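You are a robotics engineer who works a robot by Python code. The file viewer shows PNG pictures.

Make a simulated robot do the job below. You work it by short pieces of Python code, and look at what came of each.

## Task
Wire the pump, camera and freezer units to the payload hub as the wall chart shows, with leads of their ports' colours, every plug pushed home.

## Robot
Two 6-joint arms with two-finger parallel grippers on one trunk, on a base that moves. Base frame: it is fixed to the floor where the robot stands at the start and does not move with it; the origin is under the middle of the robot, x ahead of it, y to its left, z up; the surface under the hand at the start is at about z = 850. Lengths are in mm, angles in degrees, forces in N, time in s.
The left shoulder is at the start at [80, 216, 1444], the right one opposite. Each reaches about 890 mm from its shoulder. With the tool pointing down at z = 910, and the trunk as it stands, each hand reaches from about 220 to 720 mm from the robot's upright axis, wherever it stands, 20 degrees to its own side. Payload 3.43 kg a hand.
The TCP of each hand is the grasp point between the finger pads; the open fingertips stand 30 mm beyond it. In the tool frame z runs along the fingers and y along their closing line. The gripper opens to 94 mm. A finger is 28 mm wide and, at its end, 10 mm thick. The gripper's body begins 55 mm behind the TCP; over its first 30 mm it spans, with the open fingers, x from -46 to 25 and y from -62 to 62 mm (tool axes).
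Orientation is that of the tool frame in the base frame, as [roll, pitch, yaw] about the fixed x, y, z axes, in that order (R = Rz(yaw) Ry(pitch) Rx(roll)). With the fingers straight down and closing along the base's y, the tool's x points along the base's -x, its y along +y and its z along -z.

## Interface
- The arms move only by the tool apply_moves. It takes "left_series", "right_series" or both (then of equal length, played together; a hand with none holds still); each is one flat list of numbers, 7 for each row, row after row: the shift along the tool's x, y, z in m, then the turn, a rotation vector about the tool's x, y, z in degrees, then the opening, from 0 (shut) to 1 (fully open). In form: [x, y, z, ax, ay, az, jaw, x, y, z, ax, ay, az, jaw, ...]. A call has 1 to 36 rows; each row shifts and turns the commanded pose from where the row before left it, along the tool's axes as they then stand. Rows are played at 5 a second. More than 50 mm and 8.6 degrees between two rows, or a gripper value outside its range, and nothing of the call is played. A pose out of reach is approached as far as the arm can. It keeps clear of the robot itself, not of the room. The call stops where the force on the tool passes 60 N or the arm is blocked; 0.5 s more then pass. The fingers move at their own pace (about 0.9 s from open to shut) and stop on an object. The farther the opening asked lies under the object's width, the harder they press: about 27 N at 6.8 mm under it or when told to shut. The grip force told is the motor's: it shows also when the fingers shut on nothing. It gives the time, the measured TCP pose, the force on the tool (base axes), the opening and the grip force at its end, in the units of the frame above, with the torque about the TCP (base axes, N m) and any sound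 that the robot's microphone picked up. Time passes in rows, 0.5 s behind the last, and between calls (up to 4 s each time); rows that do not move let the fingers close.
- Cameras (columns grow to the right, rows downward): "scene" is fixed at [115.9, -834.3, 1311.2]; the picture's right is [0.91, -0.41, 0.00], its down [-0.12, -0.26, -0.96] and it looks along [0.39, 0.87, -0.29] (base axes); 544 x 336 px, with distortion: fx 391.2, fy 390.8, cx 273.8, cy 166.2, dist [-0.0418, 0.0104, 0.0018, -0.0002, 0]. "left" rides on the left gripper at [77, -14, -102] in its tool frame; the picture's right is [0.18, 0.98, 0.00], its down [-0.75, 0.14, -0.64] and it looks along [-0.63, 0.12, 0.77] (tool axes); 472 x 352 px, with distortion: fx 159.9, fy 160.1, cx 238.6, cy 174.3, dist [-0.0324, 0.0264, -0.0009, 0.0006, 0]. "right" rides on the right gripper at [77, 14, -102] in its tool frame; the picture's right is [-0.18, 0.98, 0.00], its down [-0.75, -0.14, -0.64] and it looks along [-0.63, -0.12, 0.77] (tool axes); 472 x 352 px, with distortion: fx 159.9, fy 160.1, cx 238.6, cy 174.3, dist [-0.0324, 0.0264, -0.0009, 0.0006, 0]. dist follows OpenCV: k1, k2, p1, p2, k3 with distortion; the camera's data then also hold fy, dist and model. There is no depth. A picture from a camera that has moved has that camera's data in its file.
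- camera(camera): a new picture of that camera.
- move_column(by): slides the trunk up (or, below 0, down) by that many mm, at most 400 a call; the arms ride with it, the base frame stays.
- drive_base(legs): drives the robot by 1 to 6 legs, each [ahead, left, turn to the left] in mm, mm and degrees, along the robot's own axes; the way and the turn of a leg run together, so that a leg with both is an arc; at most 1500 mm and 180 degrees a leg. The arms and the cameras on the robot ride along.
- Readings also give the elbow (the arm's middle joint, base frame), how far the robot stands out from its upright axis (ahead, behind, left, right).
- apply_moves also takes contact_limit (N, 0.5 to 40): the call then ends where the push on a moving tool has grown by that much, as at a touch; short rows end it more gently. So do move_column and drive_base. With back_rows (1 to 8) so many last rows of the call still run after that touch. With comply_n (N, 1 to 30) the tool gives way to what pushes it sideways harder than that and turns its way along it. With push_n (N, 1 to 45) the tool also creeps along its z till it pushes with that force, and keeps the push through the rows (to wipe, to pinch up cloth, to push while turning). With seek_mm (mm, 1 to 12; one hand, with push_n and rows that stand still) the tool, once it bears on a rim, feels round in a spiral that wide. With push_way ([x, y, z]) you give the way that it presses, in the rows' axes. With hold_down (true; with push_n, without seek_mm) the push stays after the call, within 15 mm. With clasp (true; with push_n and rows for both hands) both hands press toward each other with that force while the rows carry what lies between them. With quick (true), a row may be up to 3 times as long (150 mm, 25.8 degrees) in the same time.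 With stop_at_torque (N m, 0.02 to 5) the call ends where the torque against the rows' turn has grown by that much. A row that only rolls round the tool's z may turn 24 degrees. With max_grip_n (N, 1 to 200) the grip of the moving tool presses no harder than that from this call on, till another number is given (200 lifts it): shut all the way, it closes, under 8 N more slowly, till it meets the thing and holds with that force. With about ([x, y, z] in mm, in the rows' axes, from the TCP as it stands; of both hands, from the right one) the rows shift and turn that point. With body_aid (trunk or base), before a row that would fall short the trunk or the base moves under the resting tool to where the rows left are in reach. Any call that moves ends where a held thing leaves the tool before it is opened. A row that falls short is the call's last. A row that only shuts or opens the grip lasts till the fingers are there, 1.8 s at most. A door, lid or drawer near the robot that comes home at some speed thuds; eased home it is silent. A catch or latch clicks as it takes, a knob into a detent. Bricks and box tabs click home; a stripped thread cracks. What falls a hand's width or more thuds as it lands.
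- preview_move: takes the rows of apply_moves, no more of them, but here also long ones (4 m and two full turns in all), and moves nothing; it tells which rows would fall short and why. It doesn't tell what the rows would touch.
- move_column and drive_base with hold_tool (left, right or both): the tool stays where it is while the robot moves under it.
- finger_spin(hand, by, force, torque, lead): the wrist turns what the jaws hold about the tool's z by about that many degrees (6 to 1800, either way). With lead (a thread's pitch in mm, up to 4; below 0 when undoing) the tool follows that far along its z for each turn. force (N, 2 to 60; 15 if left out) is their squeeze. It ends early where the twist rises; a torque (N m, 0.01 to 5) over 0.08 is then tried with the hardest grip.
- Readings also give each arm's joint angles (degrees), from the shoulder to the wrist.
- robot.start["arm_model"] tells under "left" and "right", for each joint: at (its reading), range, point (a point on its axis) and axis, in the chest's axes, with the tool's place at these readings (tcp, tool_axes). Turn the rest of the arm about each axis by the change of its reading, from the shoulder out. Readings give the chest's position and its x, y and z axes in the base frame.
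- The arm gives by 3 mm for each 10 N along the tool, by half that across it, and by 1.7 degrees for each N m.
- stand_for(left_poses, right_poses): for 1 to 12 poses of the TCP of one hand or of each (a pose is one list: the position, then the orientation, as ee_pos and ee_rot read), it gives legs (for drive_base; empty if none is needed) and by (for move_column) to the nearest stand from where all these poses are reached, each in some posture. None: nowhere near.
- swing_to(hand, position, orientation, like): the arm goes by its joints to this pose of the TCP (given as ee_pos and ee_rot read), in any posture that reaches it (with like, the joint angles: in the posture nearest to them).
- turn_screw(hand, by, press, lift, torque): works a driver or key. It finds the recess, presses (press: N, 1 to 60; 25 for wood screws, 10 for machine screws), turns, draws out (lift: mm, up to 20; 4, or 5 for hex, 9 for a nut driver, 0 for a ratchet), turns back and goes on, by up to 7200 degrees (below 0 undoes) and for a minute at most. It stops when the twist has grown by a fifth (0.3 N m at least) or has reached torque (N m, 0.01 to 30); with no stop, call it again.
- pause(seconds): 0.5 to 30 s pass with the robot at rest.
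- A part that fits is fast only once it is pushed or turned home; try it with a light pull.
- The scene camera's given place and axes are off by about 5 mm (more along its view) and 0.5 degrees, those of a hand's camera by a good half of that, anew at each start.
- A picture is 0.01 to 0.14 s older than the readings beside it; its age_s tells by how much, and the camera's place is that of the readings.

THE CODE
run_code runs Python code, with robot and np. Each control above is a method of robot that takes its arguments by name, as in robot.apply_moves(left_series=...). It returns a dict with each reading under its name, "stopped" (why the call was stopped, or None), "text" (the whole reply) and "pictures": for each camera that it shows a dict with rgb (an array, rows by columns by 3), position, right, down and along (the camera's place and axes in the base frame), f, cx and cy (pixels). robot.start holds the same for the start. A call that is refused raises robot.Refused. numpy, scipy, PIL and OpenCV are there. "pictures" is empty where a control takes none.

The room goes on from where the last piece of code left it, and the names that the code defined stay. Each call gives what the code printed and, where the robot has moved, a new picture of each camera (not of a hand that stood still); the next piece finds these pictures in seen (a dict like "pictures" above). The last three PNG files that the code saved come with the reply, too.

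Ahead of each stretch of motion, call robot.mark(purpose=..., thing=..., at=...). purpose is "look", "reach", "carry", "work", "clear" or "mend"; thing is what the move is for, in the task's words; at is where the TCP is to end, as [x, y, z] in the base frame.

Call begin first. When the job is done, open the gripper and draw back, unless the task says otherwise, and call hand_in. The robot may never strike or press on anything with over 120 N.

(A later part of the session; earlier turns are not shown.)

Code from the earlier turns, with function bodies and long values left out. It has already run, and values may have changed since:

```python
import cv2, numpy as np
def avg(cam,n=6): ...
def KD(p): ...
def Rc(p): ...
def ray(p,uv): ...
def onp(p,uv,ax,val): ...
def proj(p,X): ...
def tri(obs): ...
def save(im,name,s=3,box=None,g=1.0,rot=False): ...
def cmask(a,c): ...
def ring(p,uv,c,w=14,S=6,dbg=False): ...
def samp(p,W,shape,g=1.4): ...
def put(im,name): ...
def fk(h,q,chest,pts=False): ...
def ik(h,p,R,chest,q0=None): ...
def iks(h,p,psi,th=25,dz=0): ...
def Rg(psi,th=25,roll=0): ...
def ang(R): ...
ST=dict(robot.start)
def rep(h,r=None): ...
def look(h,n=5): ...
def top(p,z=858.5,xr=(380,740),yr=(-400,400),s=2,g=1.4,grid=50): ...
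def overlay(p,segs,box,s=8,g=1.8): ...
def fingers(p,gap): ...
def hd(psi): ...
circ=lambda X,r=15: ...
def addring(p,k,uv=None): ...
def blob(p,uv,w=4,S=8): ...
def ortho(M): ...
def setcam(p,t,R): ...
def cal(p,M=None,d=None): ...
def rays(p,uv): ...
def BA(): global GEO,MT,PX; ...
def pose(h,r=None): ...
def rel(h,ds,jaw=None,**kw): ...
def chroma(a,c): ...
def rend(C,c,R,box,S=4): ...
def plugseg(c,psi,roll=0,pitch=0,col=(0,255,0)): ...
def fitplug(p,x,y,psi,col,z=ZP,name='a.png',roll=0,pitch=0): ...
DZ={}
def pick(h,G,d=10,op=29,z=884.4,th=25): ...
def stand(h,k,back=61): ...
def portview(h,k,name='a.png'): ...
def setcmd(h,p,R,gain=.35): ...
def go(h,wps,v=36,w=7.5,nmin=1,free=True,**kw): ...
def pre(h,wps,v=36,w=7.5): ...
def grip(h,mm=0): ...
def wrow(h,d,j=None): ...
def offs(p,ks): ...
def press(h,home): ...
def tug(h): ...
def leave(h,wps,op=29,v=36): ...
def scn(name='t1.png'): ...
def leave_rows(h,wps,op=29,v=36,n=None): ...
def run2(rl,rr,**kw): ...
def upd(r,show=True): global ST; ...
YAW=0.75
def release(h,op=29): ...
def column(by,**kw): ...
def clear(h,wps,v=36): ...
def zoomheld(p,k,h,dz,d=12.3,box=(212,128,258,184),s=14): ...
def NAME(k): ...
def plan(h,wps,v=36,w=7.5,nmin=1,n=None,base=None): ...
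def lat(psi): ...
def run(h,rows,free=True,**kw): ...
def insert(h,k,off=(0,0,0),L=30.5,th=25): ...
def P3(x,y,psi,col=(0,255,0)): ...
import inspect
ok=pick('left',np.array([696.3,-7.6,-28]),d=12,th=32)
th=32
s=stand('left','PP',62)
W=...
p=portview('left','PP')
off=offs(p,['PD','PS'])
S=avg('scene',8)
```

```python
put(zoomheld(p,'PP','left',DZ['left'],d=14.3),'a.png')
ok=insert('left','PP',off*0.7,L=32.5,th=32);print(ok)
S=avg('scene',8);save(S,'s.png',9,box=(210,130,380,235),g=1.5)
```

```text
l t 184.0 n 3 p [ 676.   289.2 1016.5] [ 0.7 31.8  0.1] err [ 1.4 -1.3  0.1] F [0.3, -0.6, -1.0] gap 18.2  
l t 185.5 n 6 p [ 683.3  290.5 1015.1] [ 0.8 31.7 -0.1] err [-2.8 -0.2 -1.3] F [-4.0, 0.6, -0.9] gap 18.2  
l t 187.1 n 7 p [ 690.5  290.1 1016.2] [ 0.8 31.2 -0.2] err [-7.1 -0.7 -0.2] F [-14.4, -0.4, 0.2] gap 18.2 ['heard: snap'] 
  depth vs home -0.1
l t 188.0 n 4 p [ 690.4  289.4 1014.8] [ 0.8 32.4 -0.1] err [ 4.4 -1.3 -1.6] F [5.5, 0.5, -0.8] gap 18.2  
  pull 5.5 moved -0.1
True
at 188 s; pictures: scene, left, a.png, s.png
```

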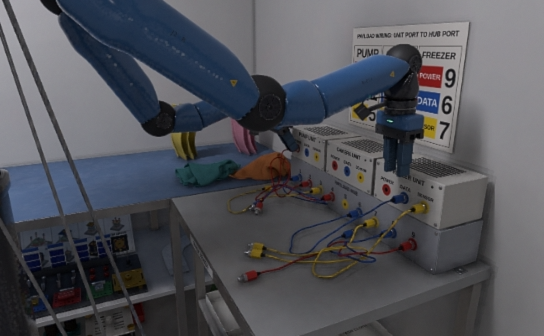

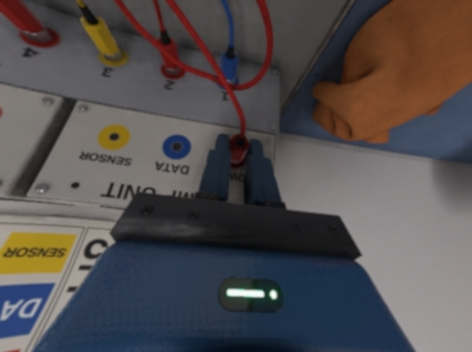

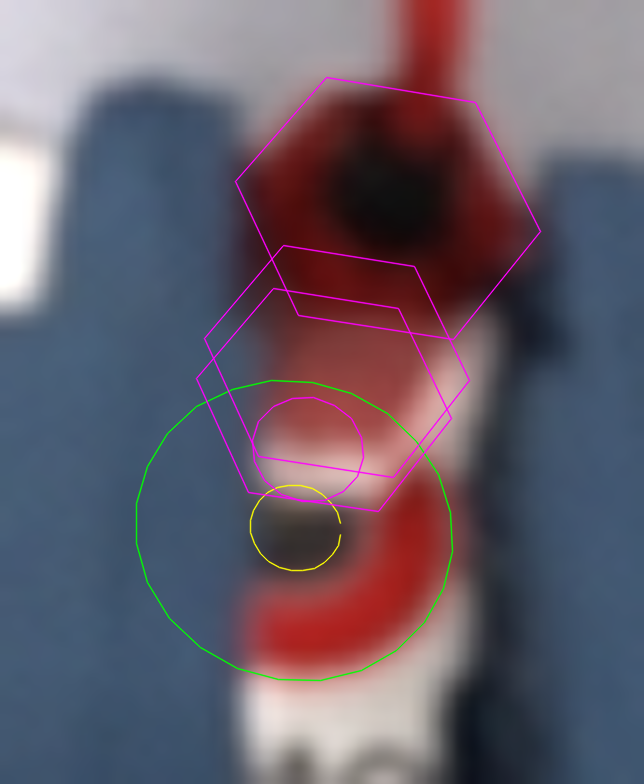

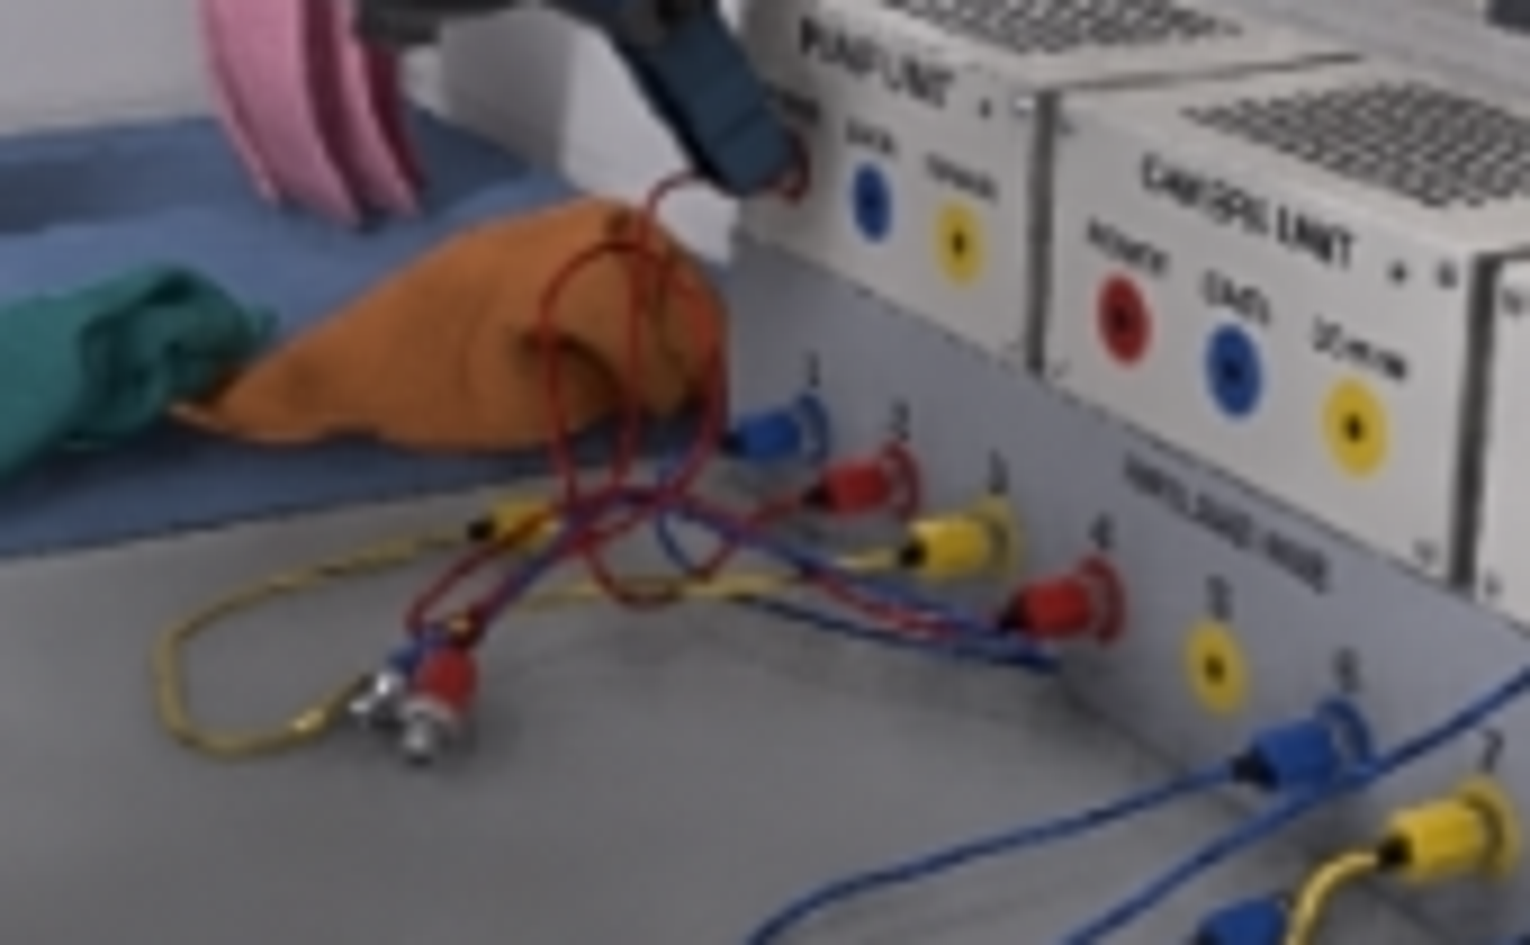

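```python
S['hand']='scene';C=cal(S)
def hit(C,u,v,z):
    D=rays(C,np.array([[u,v]],float))@Rc(C).T;o=C['position'];return (o+D[0]*(z-o[2])/D[0,2]).round(1)
f=lambda x,y:(210+x/9-.5,130+y/9-.5)
for nm,(x,y),z in [('red pin',(418,742),855),('red body',(447,680),866),('red neck',(468,635),876),('blue pin',(362,708),855),('blue body',(412,660),866)]: print(nm,hit(C,*f(x,y),z),hit(C,*f(x,y),z+10))
W=[((672,290,1044),(0.75,30),29),((625,275,1045),(-25,22),None),((570,225,1010),(-80,12),None),((538,182,950),(-122,8),None)]
clear('left',W);pre('left',W)
for p_,a_,_ in W+[((528,165,886),(-122,8),None)]:
    q,e=ik('left',np.array(p_,float),Rg(*a_),np.array(ST['chest position']));print(np.round(p_),a_,q.round(),round(e,1))
```

```text
red pin [508.1 136.5 855. ] [499.6 115.3 865. ]
red body [526.5 156.  866. ] [517.3 133.9 876. ]
red neck [538.6 166.6 876. ] [528.9 143.8 886. ]
blue pin [501.8 169.8 855. ] [493.4 147.9 865. ]
blue body [522.5 176.7 866. ] [513.4 154.1 876. ]
clear face 60 table 151 rows 22
22 every row is in reach
[ 672  290 1044] (0.75, 30) [  9.  25.  89.   4. -84.  -7.] 0.0
[ 625  275 1045] (-25, 22) [ 11.  24.  93.  13. -98. -32.] 0.0
[ 570  225 1010] (-80, 12) [   6.   23.   90.   13. -111.  -81.] 0.0
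[538 182 950] (-122, 8) [  -1.   19.   85.    7. -108. -119.] 0.0
[528 165 886] (-122, 8) [  -3.   17.   76.    7.  -97. -118.] 0.0
at 188 s; pictures: scene
```

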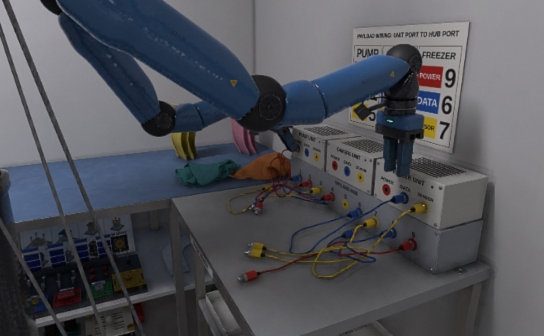

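```python
W=[((672,290,1044),(0.75,30),29),((625,275,1045),(-25,22),None),((570,225,1005),(-80,11),None),((534,178,940),(-126,6),None)]
robot.mark(purpose='reach',thing='free blue plug of the hub 1 lead',at=[525,178,888])
leave('left',W)
p=look('left');save(p,'l.png',3,g=1.6);save(p,'a.png',9,box=(175,50,315,170),g=1.9)
put(top(cal(p),z=864,xr=(460,620),yr=(80,260),s=5,g=1.8,grid=20),'t1.png')
```

```text
l t 193.7 n 25 p [533.9 177.5 939.9] [-125.9    6.1   -0. ] err [-0.1 -0.5 -0.1] F [0.2, 0.3, -0.2] gap 29.1
at 194 s; pictures: scene, left, l.png, a.png, t1.png
```

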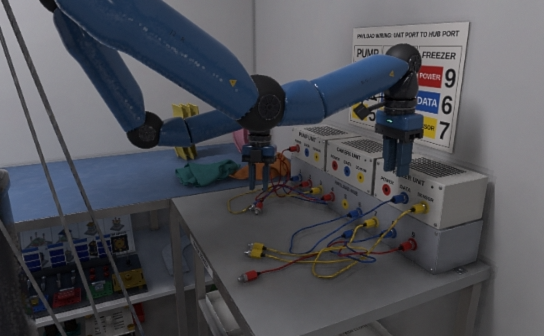

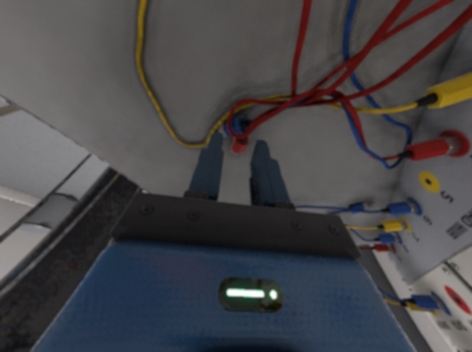

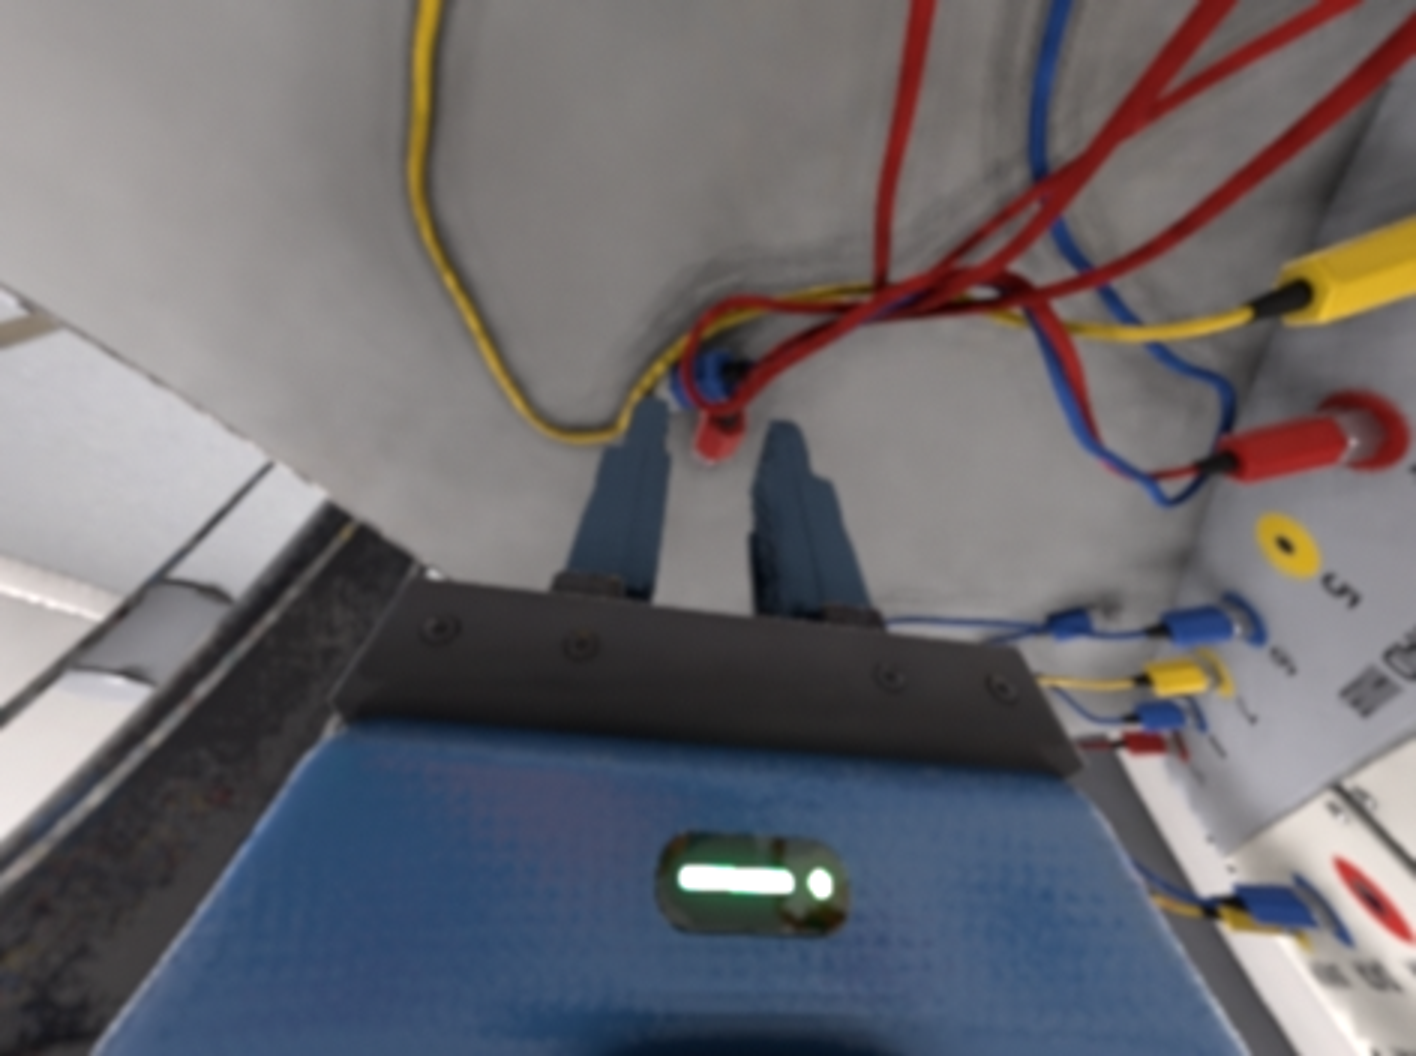

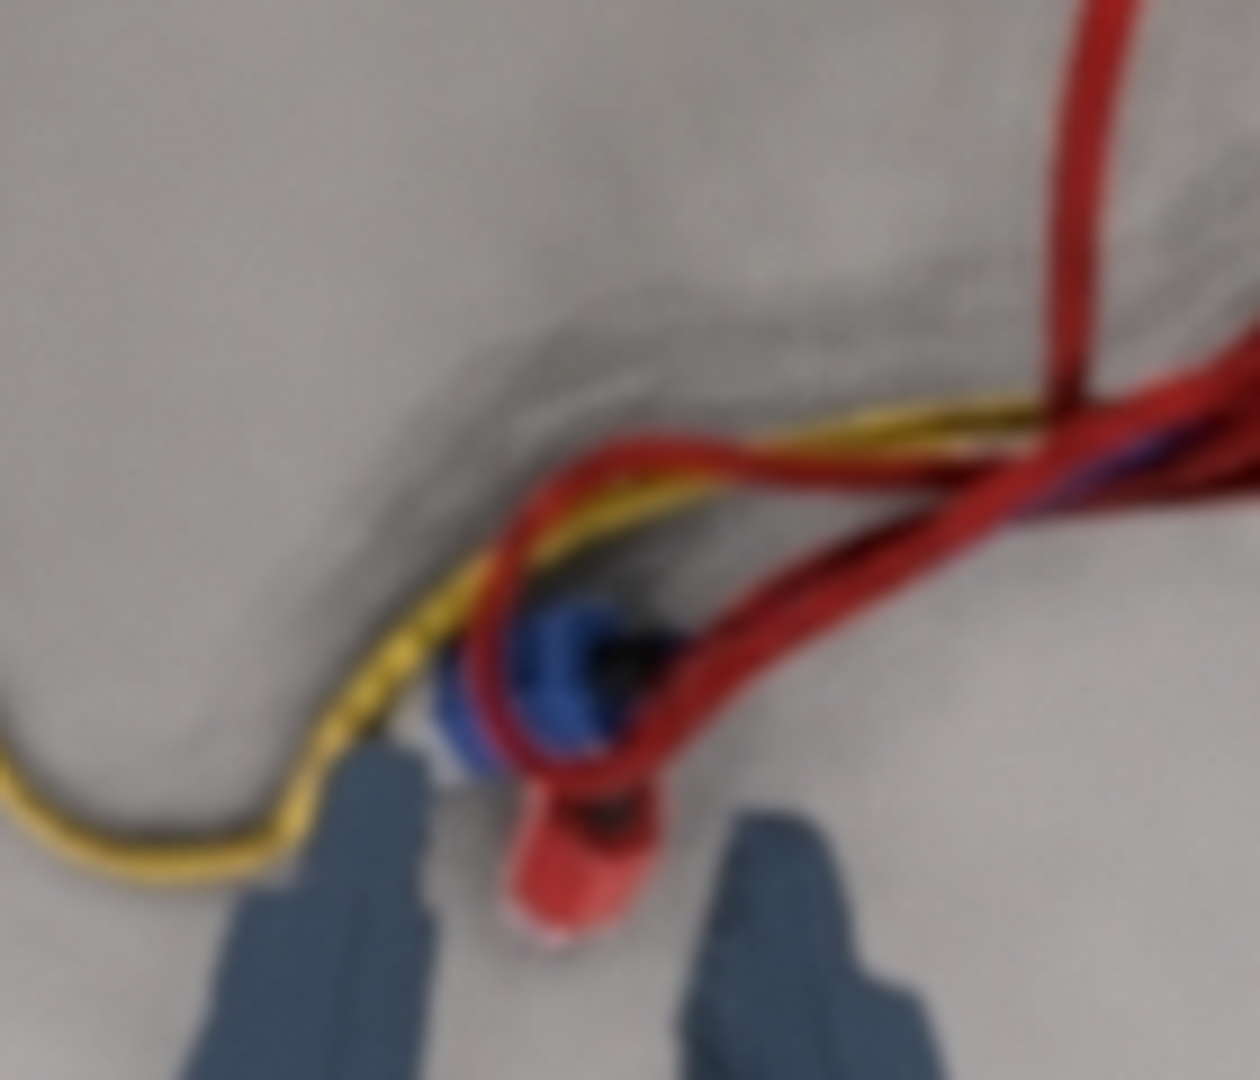

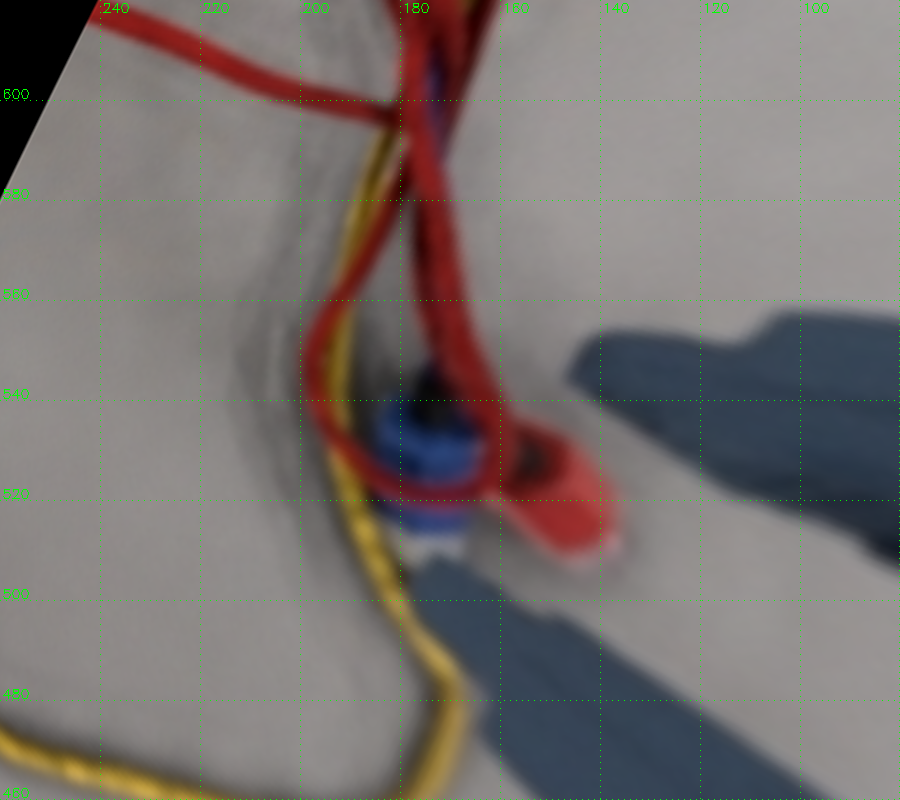

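```python
S=avg('scene',16);S['hand']='scene';CS_=cal(S);p=look('left',12);CL=cal(p)
def two(segs,name='a.png',bs=(240,186,280,222),bl=(212,88,268,160),C2=None):
    a=overlay(CS_,segs,bs,24,2.0);b=overlay(C2 or CL,segs,bl,12,2.2)
    H=max(a.shape[0],b.shape[0]);pad=lambda i:np.pad(i,((0,H-i.shape[0]),(0,0),(0,0)))
    put(np.hstack([pad(a),pad(b)]),name)
two([],'b.png')
two(plugseg(np.array([523,153,866.]),-135,0,20,(0,255,0))+plugseg(np.array([522,174,866.]),-175,0,20,(255,0,255)))
```

```text
at 194 s; pictures: b.png, a.png
```

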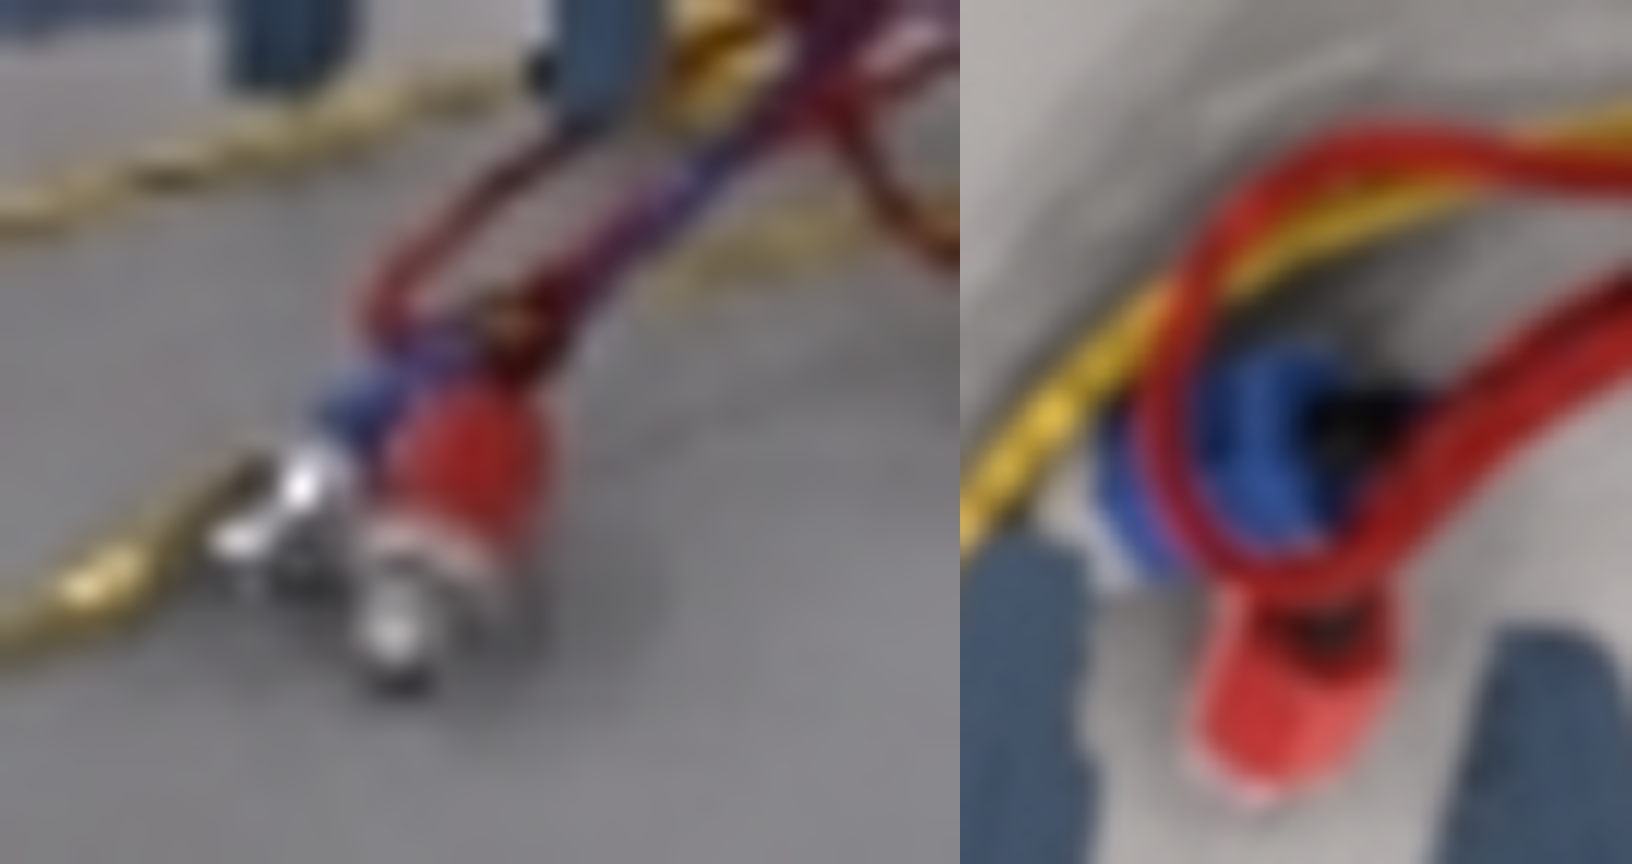

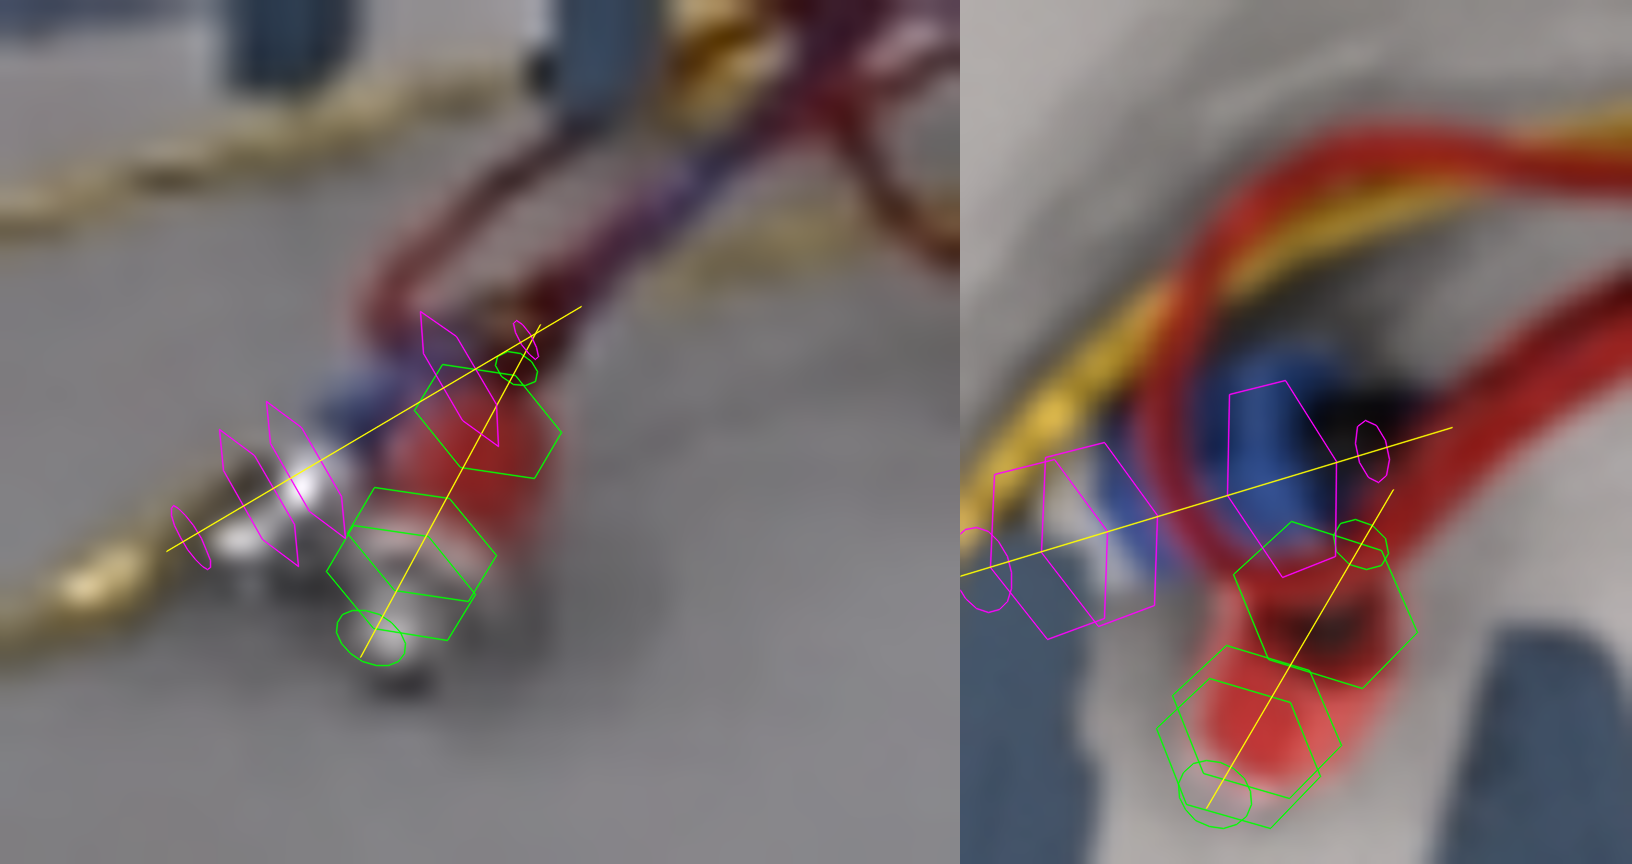

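```python
def foot(t,psi,op,z,col=(255,255,255)):
    S=[]
    for sg in(-1,1):
        S.append((np.array([np.r_[t[:2],z]+a*hd(psi)+sg*b*lat(psi) for a,b in((-14,op/2),(14,op/2),(14,op/2+10),(-14,op/2+10),(-14,op/2))]),col))
    return S
Rr=(np.array([523.6,153.5,866.]),-122,0,22);Bb=(np.array([526,177,866.5]),-160,0,24)
t=Rr[0]+21*hd(-122)
two(plugseg(*Rr,(0,255,0))+plugseg(*Bb,(255,0,255))+foot(t,-122,26,858),bl=(212,88,268,160));print(t)
```

```text
[512.5 135.7 866. ]
at 194 s; pictures: a.png
```

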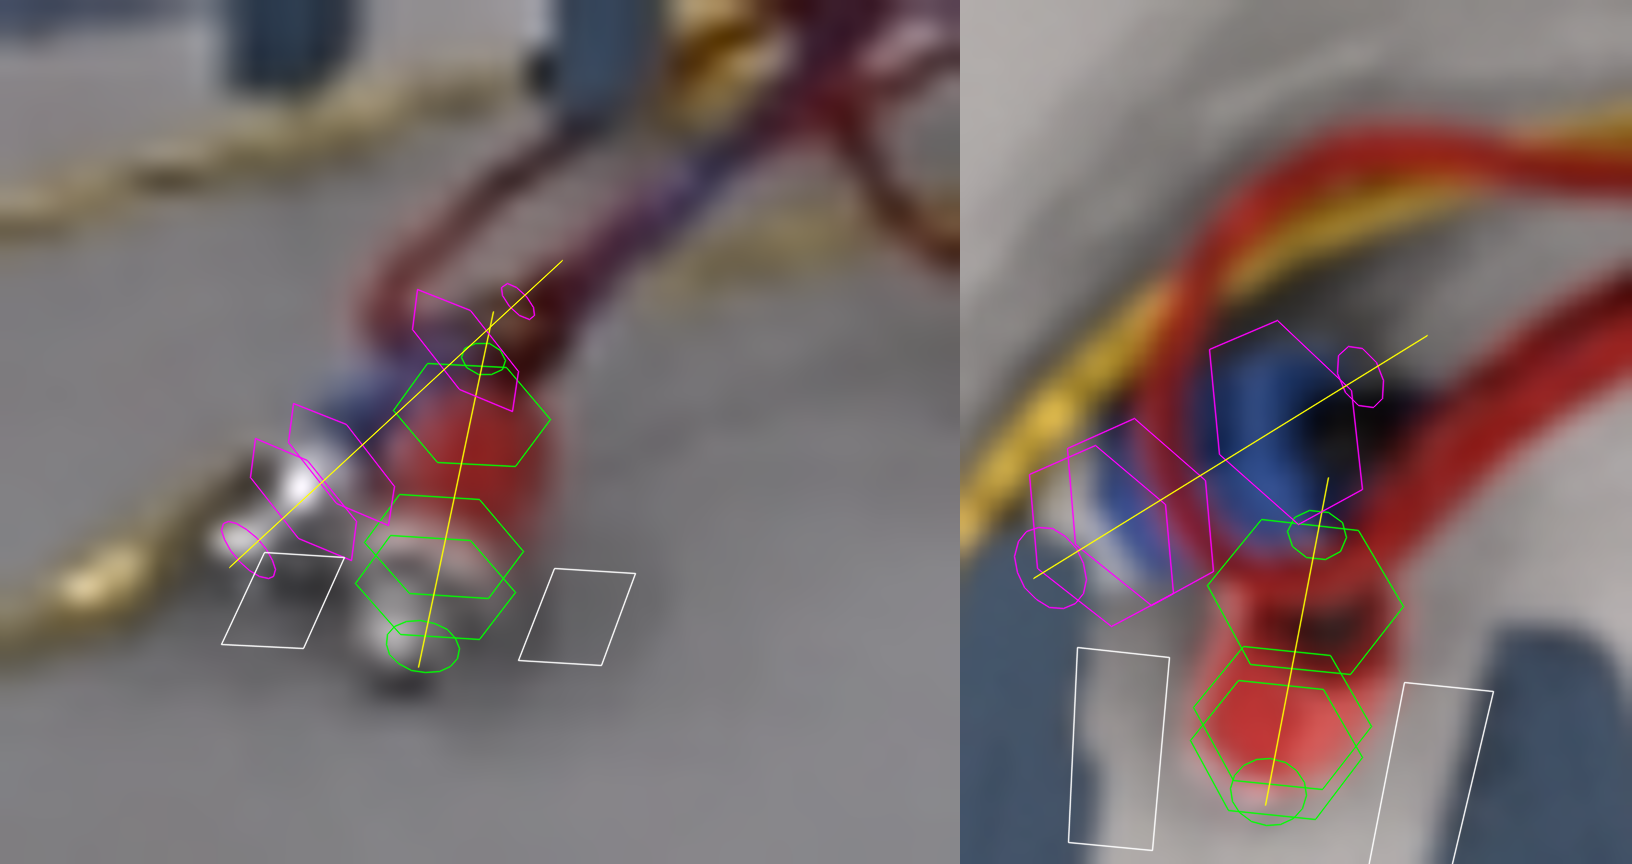

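```python
t=np.array([523.6,152.7,0])+18.5*hd(-127);A=(-127,2)
robot.mark(purpose='reach',thing='free red plug of the hub 2 lead, front end',at=[float(t[0]),float(t[1]),883])
go('left',[((t[0]+3,t[1]+4,922),(-127,3),27),((t[0],t[1],908),A,None)],v=22)
r=go('left',[((t[0],t[1],883),A,None)],v=5,contact_limit=5)
p=look('left');save(p,'a.png',9,box=(175,70,315,190),g=2.0)
if not r['stopped']: grip('left',0)
```

```text
l t 195.1 n 4 p [512.5 137.  909.2] [-127.     2.1   -0.1] err [ 0.1 -0.9  1.2] F [0.6, -0.5, -0.7] gap 27.4  
l t 196.9 n 7 p [512.3 137.4 883. ] [-127.     2.1   -0.1] err [-0.2 -0.5 -0. ] F [0.1, 0.3, -0.6] gap 27.4  
l t 197.7 n 1 p [511.5 137.4 882.4] [-127.    2.    0.] err [-0.9 -0.3 -0.6] F [-0.3, 0.1, -0.1] gap 16.5
at 198 s; pictures: scene, left, a.png
```

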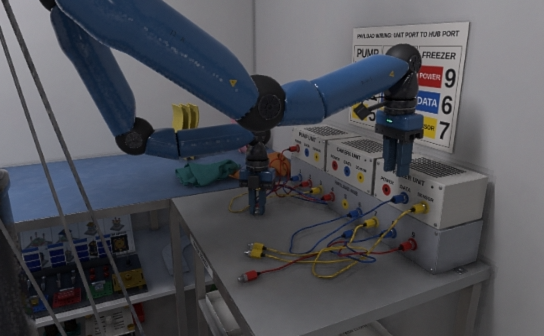

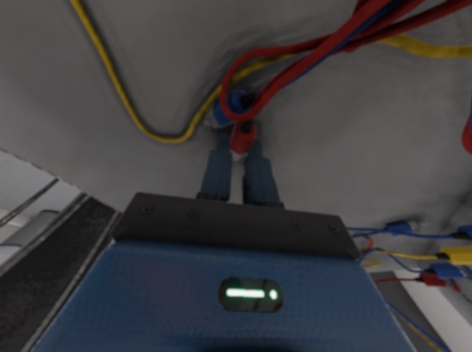

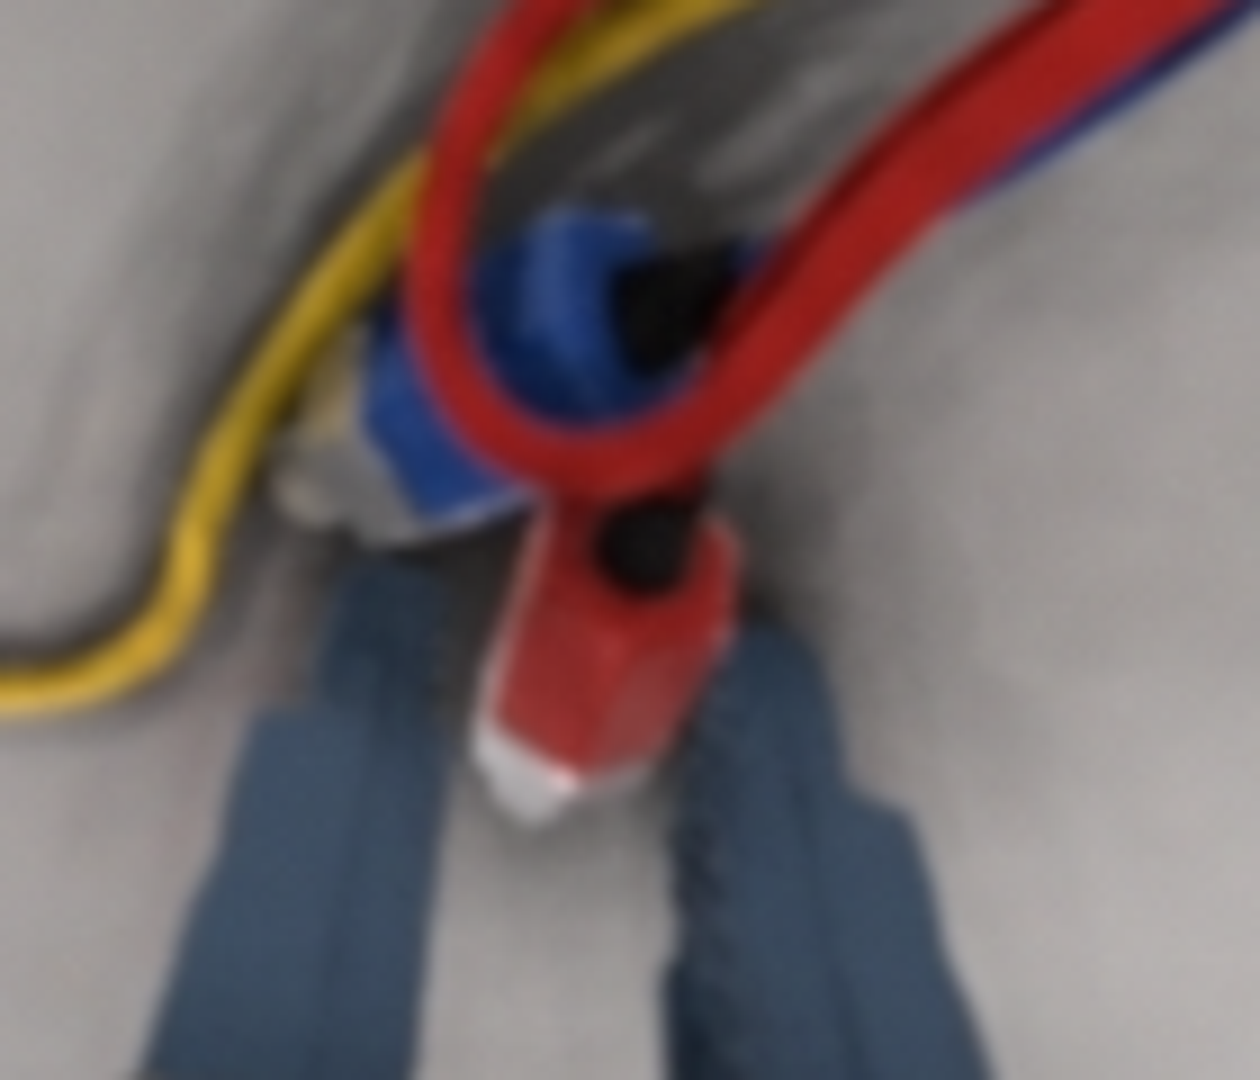

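```python
robot.mark(purpose='carry',thing='red plug out of the tangle',at=[535,35,883])
r=go('left',[((514,118,889),(-124,4),None),((525,70,889),(-115,8),None),((535,35,883.5),(-108,10),None)],v=6,contact_limit=4)
p=look('left');save(p,'l.png',3,g=1.6)
S=avg('scene',8);save(S,'s.png',9,box=(210,130,380,235),g=1.5)
```

```text
l t 202.7 n 19 p [534.8  33.5 883. ] [-108.4   10.1   -0.2] err [-0.2 -1.5 -0.5] F [-0.5, -0.8, 0.0] gap 16.5
at 203 s; pictures: scene, left, l.png, s.png
```

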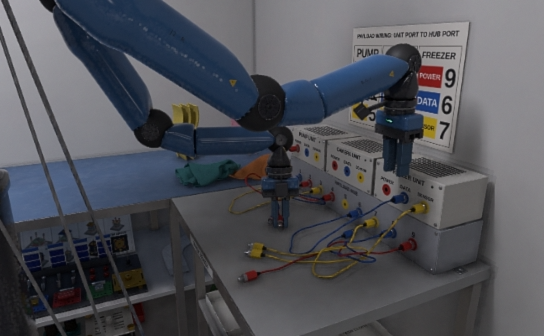

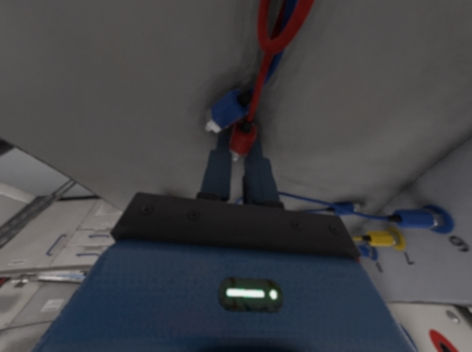

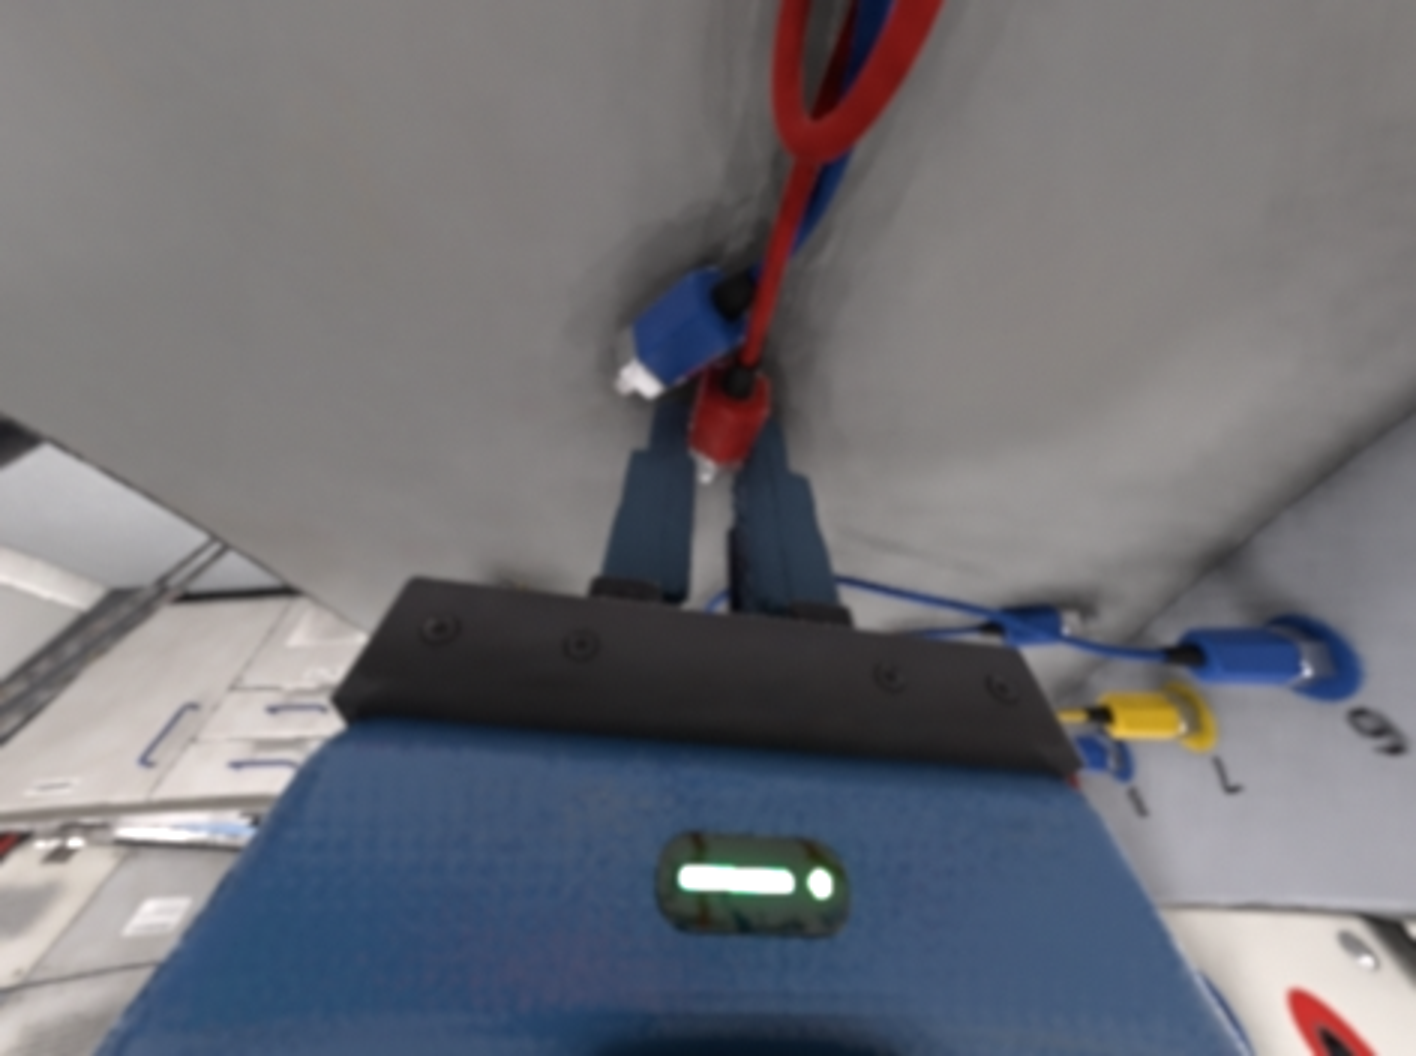

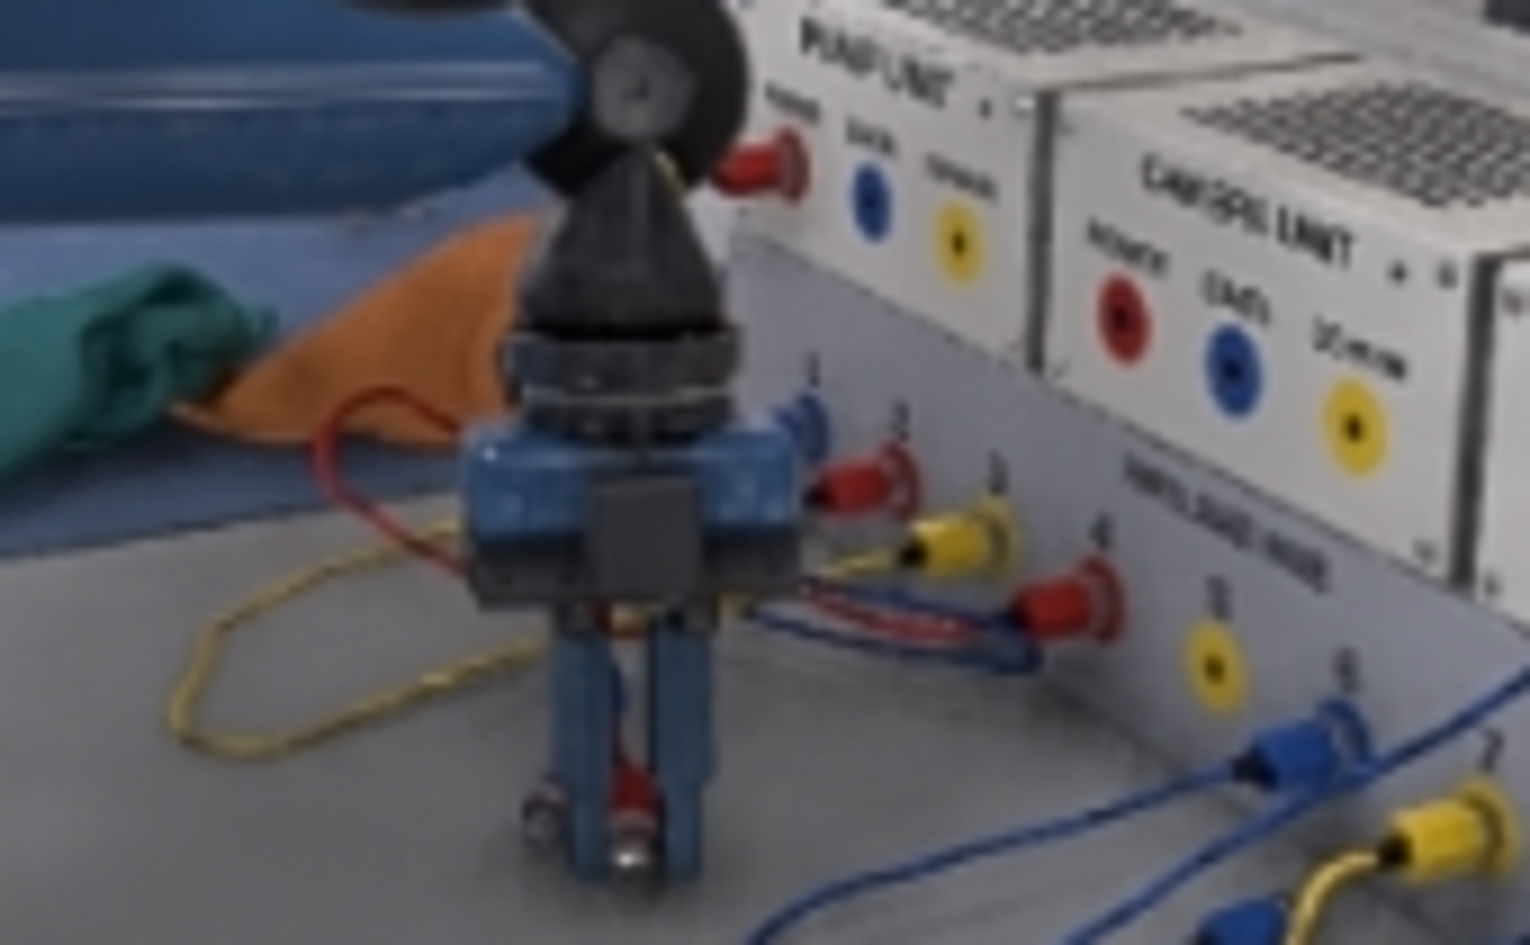

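```python
W=[((530,38,912),(-111,8),None),((500,48,926),(-124,8),None),((465,72,915),(-140,10),None),((448,88,890),(-150,12),None)]
pre('left',W)
robot.mark(purpose='carry',thing='red plug over the blue plug to part their cords',at=[448,88,884])
r=go('left',W,v=16)
p=look('left');save(p,'l.png',3,g=1.6)
S=avg('scene',8);save(S,'s.png',9,box=(190,140,360,245),g=1.5)
```

```text
8 every row is in reach
l t 205.7 n 10 p [447.6  88.4 890.2] [-149.8   11.9   -0.1] err [-0.4  0.4  0.2] F [-0.7, 0.0, 0.0] gap 16.4
at 206 s; pictures: scene, left, l.png, s.png
```

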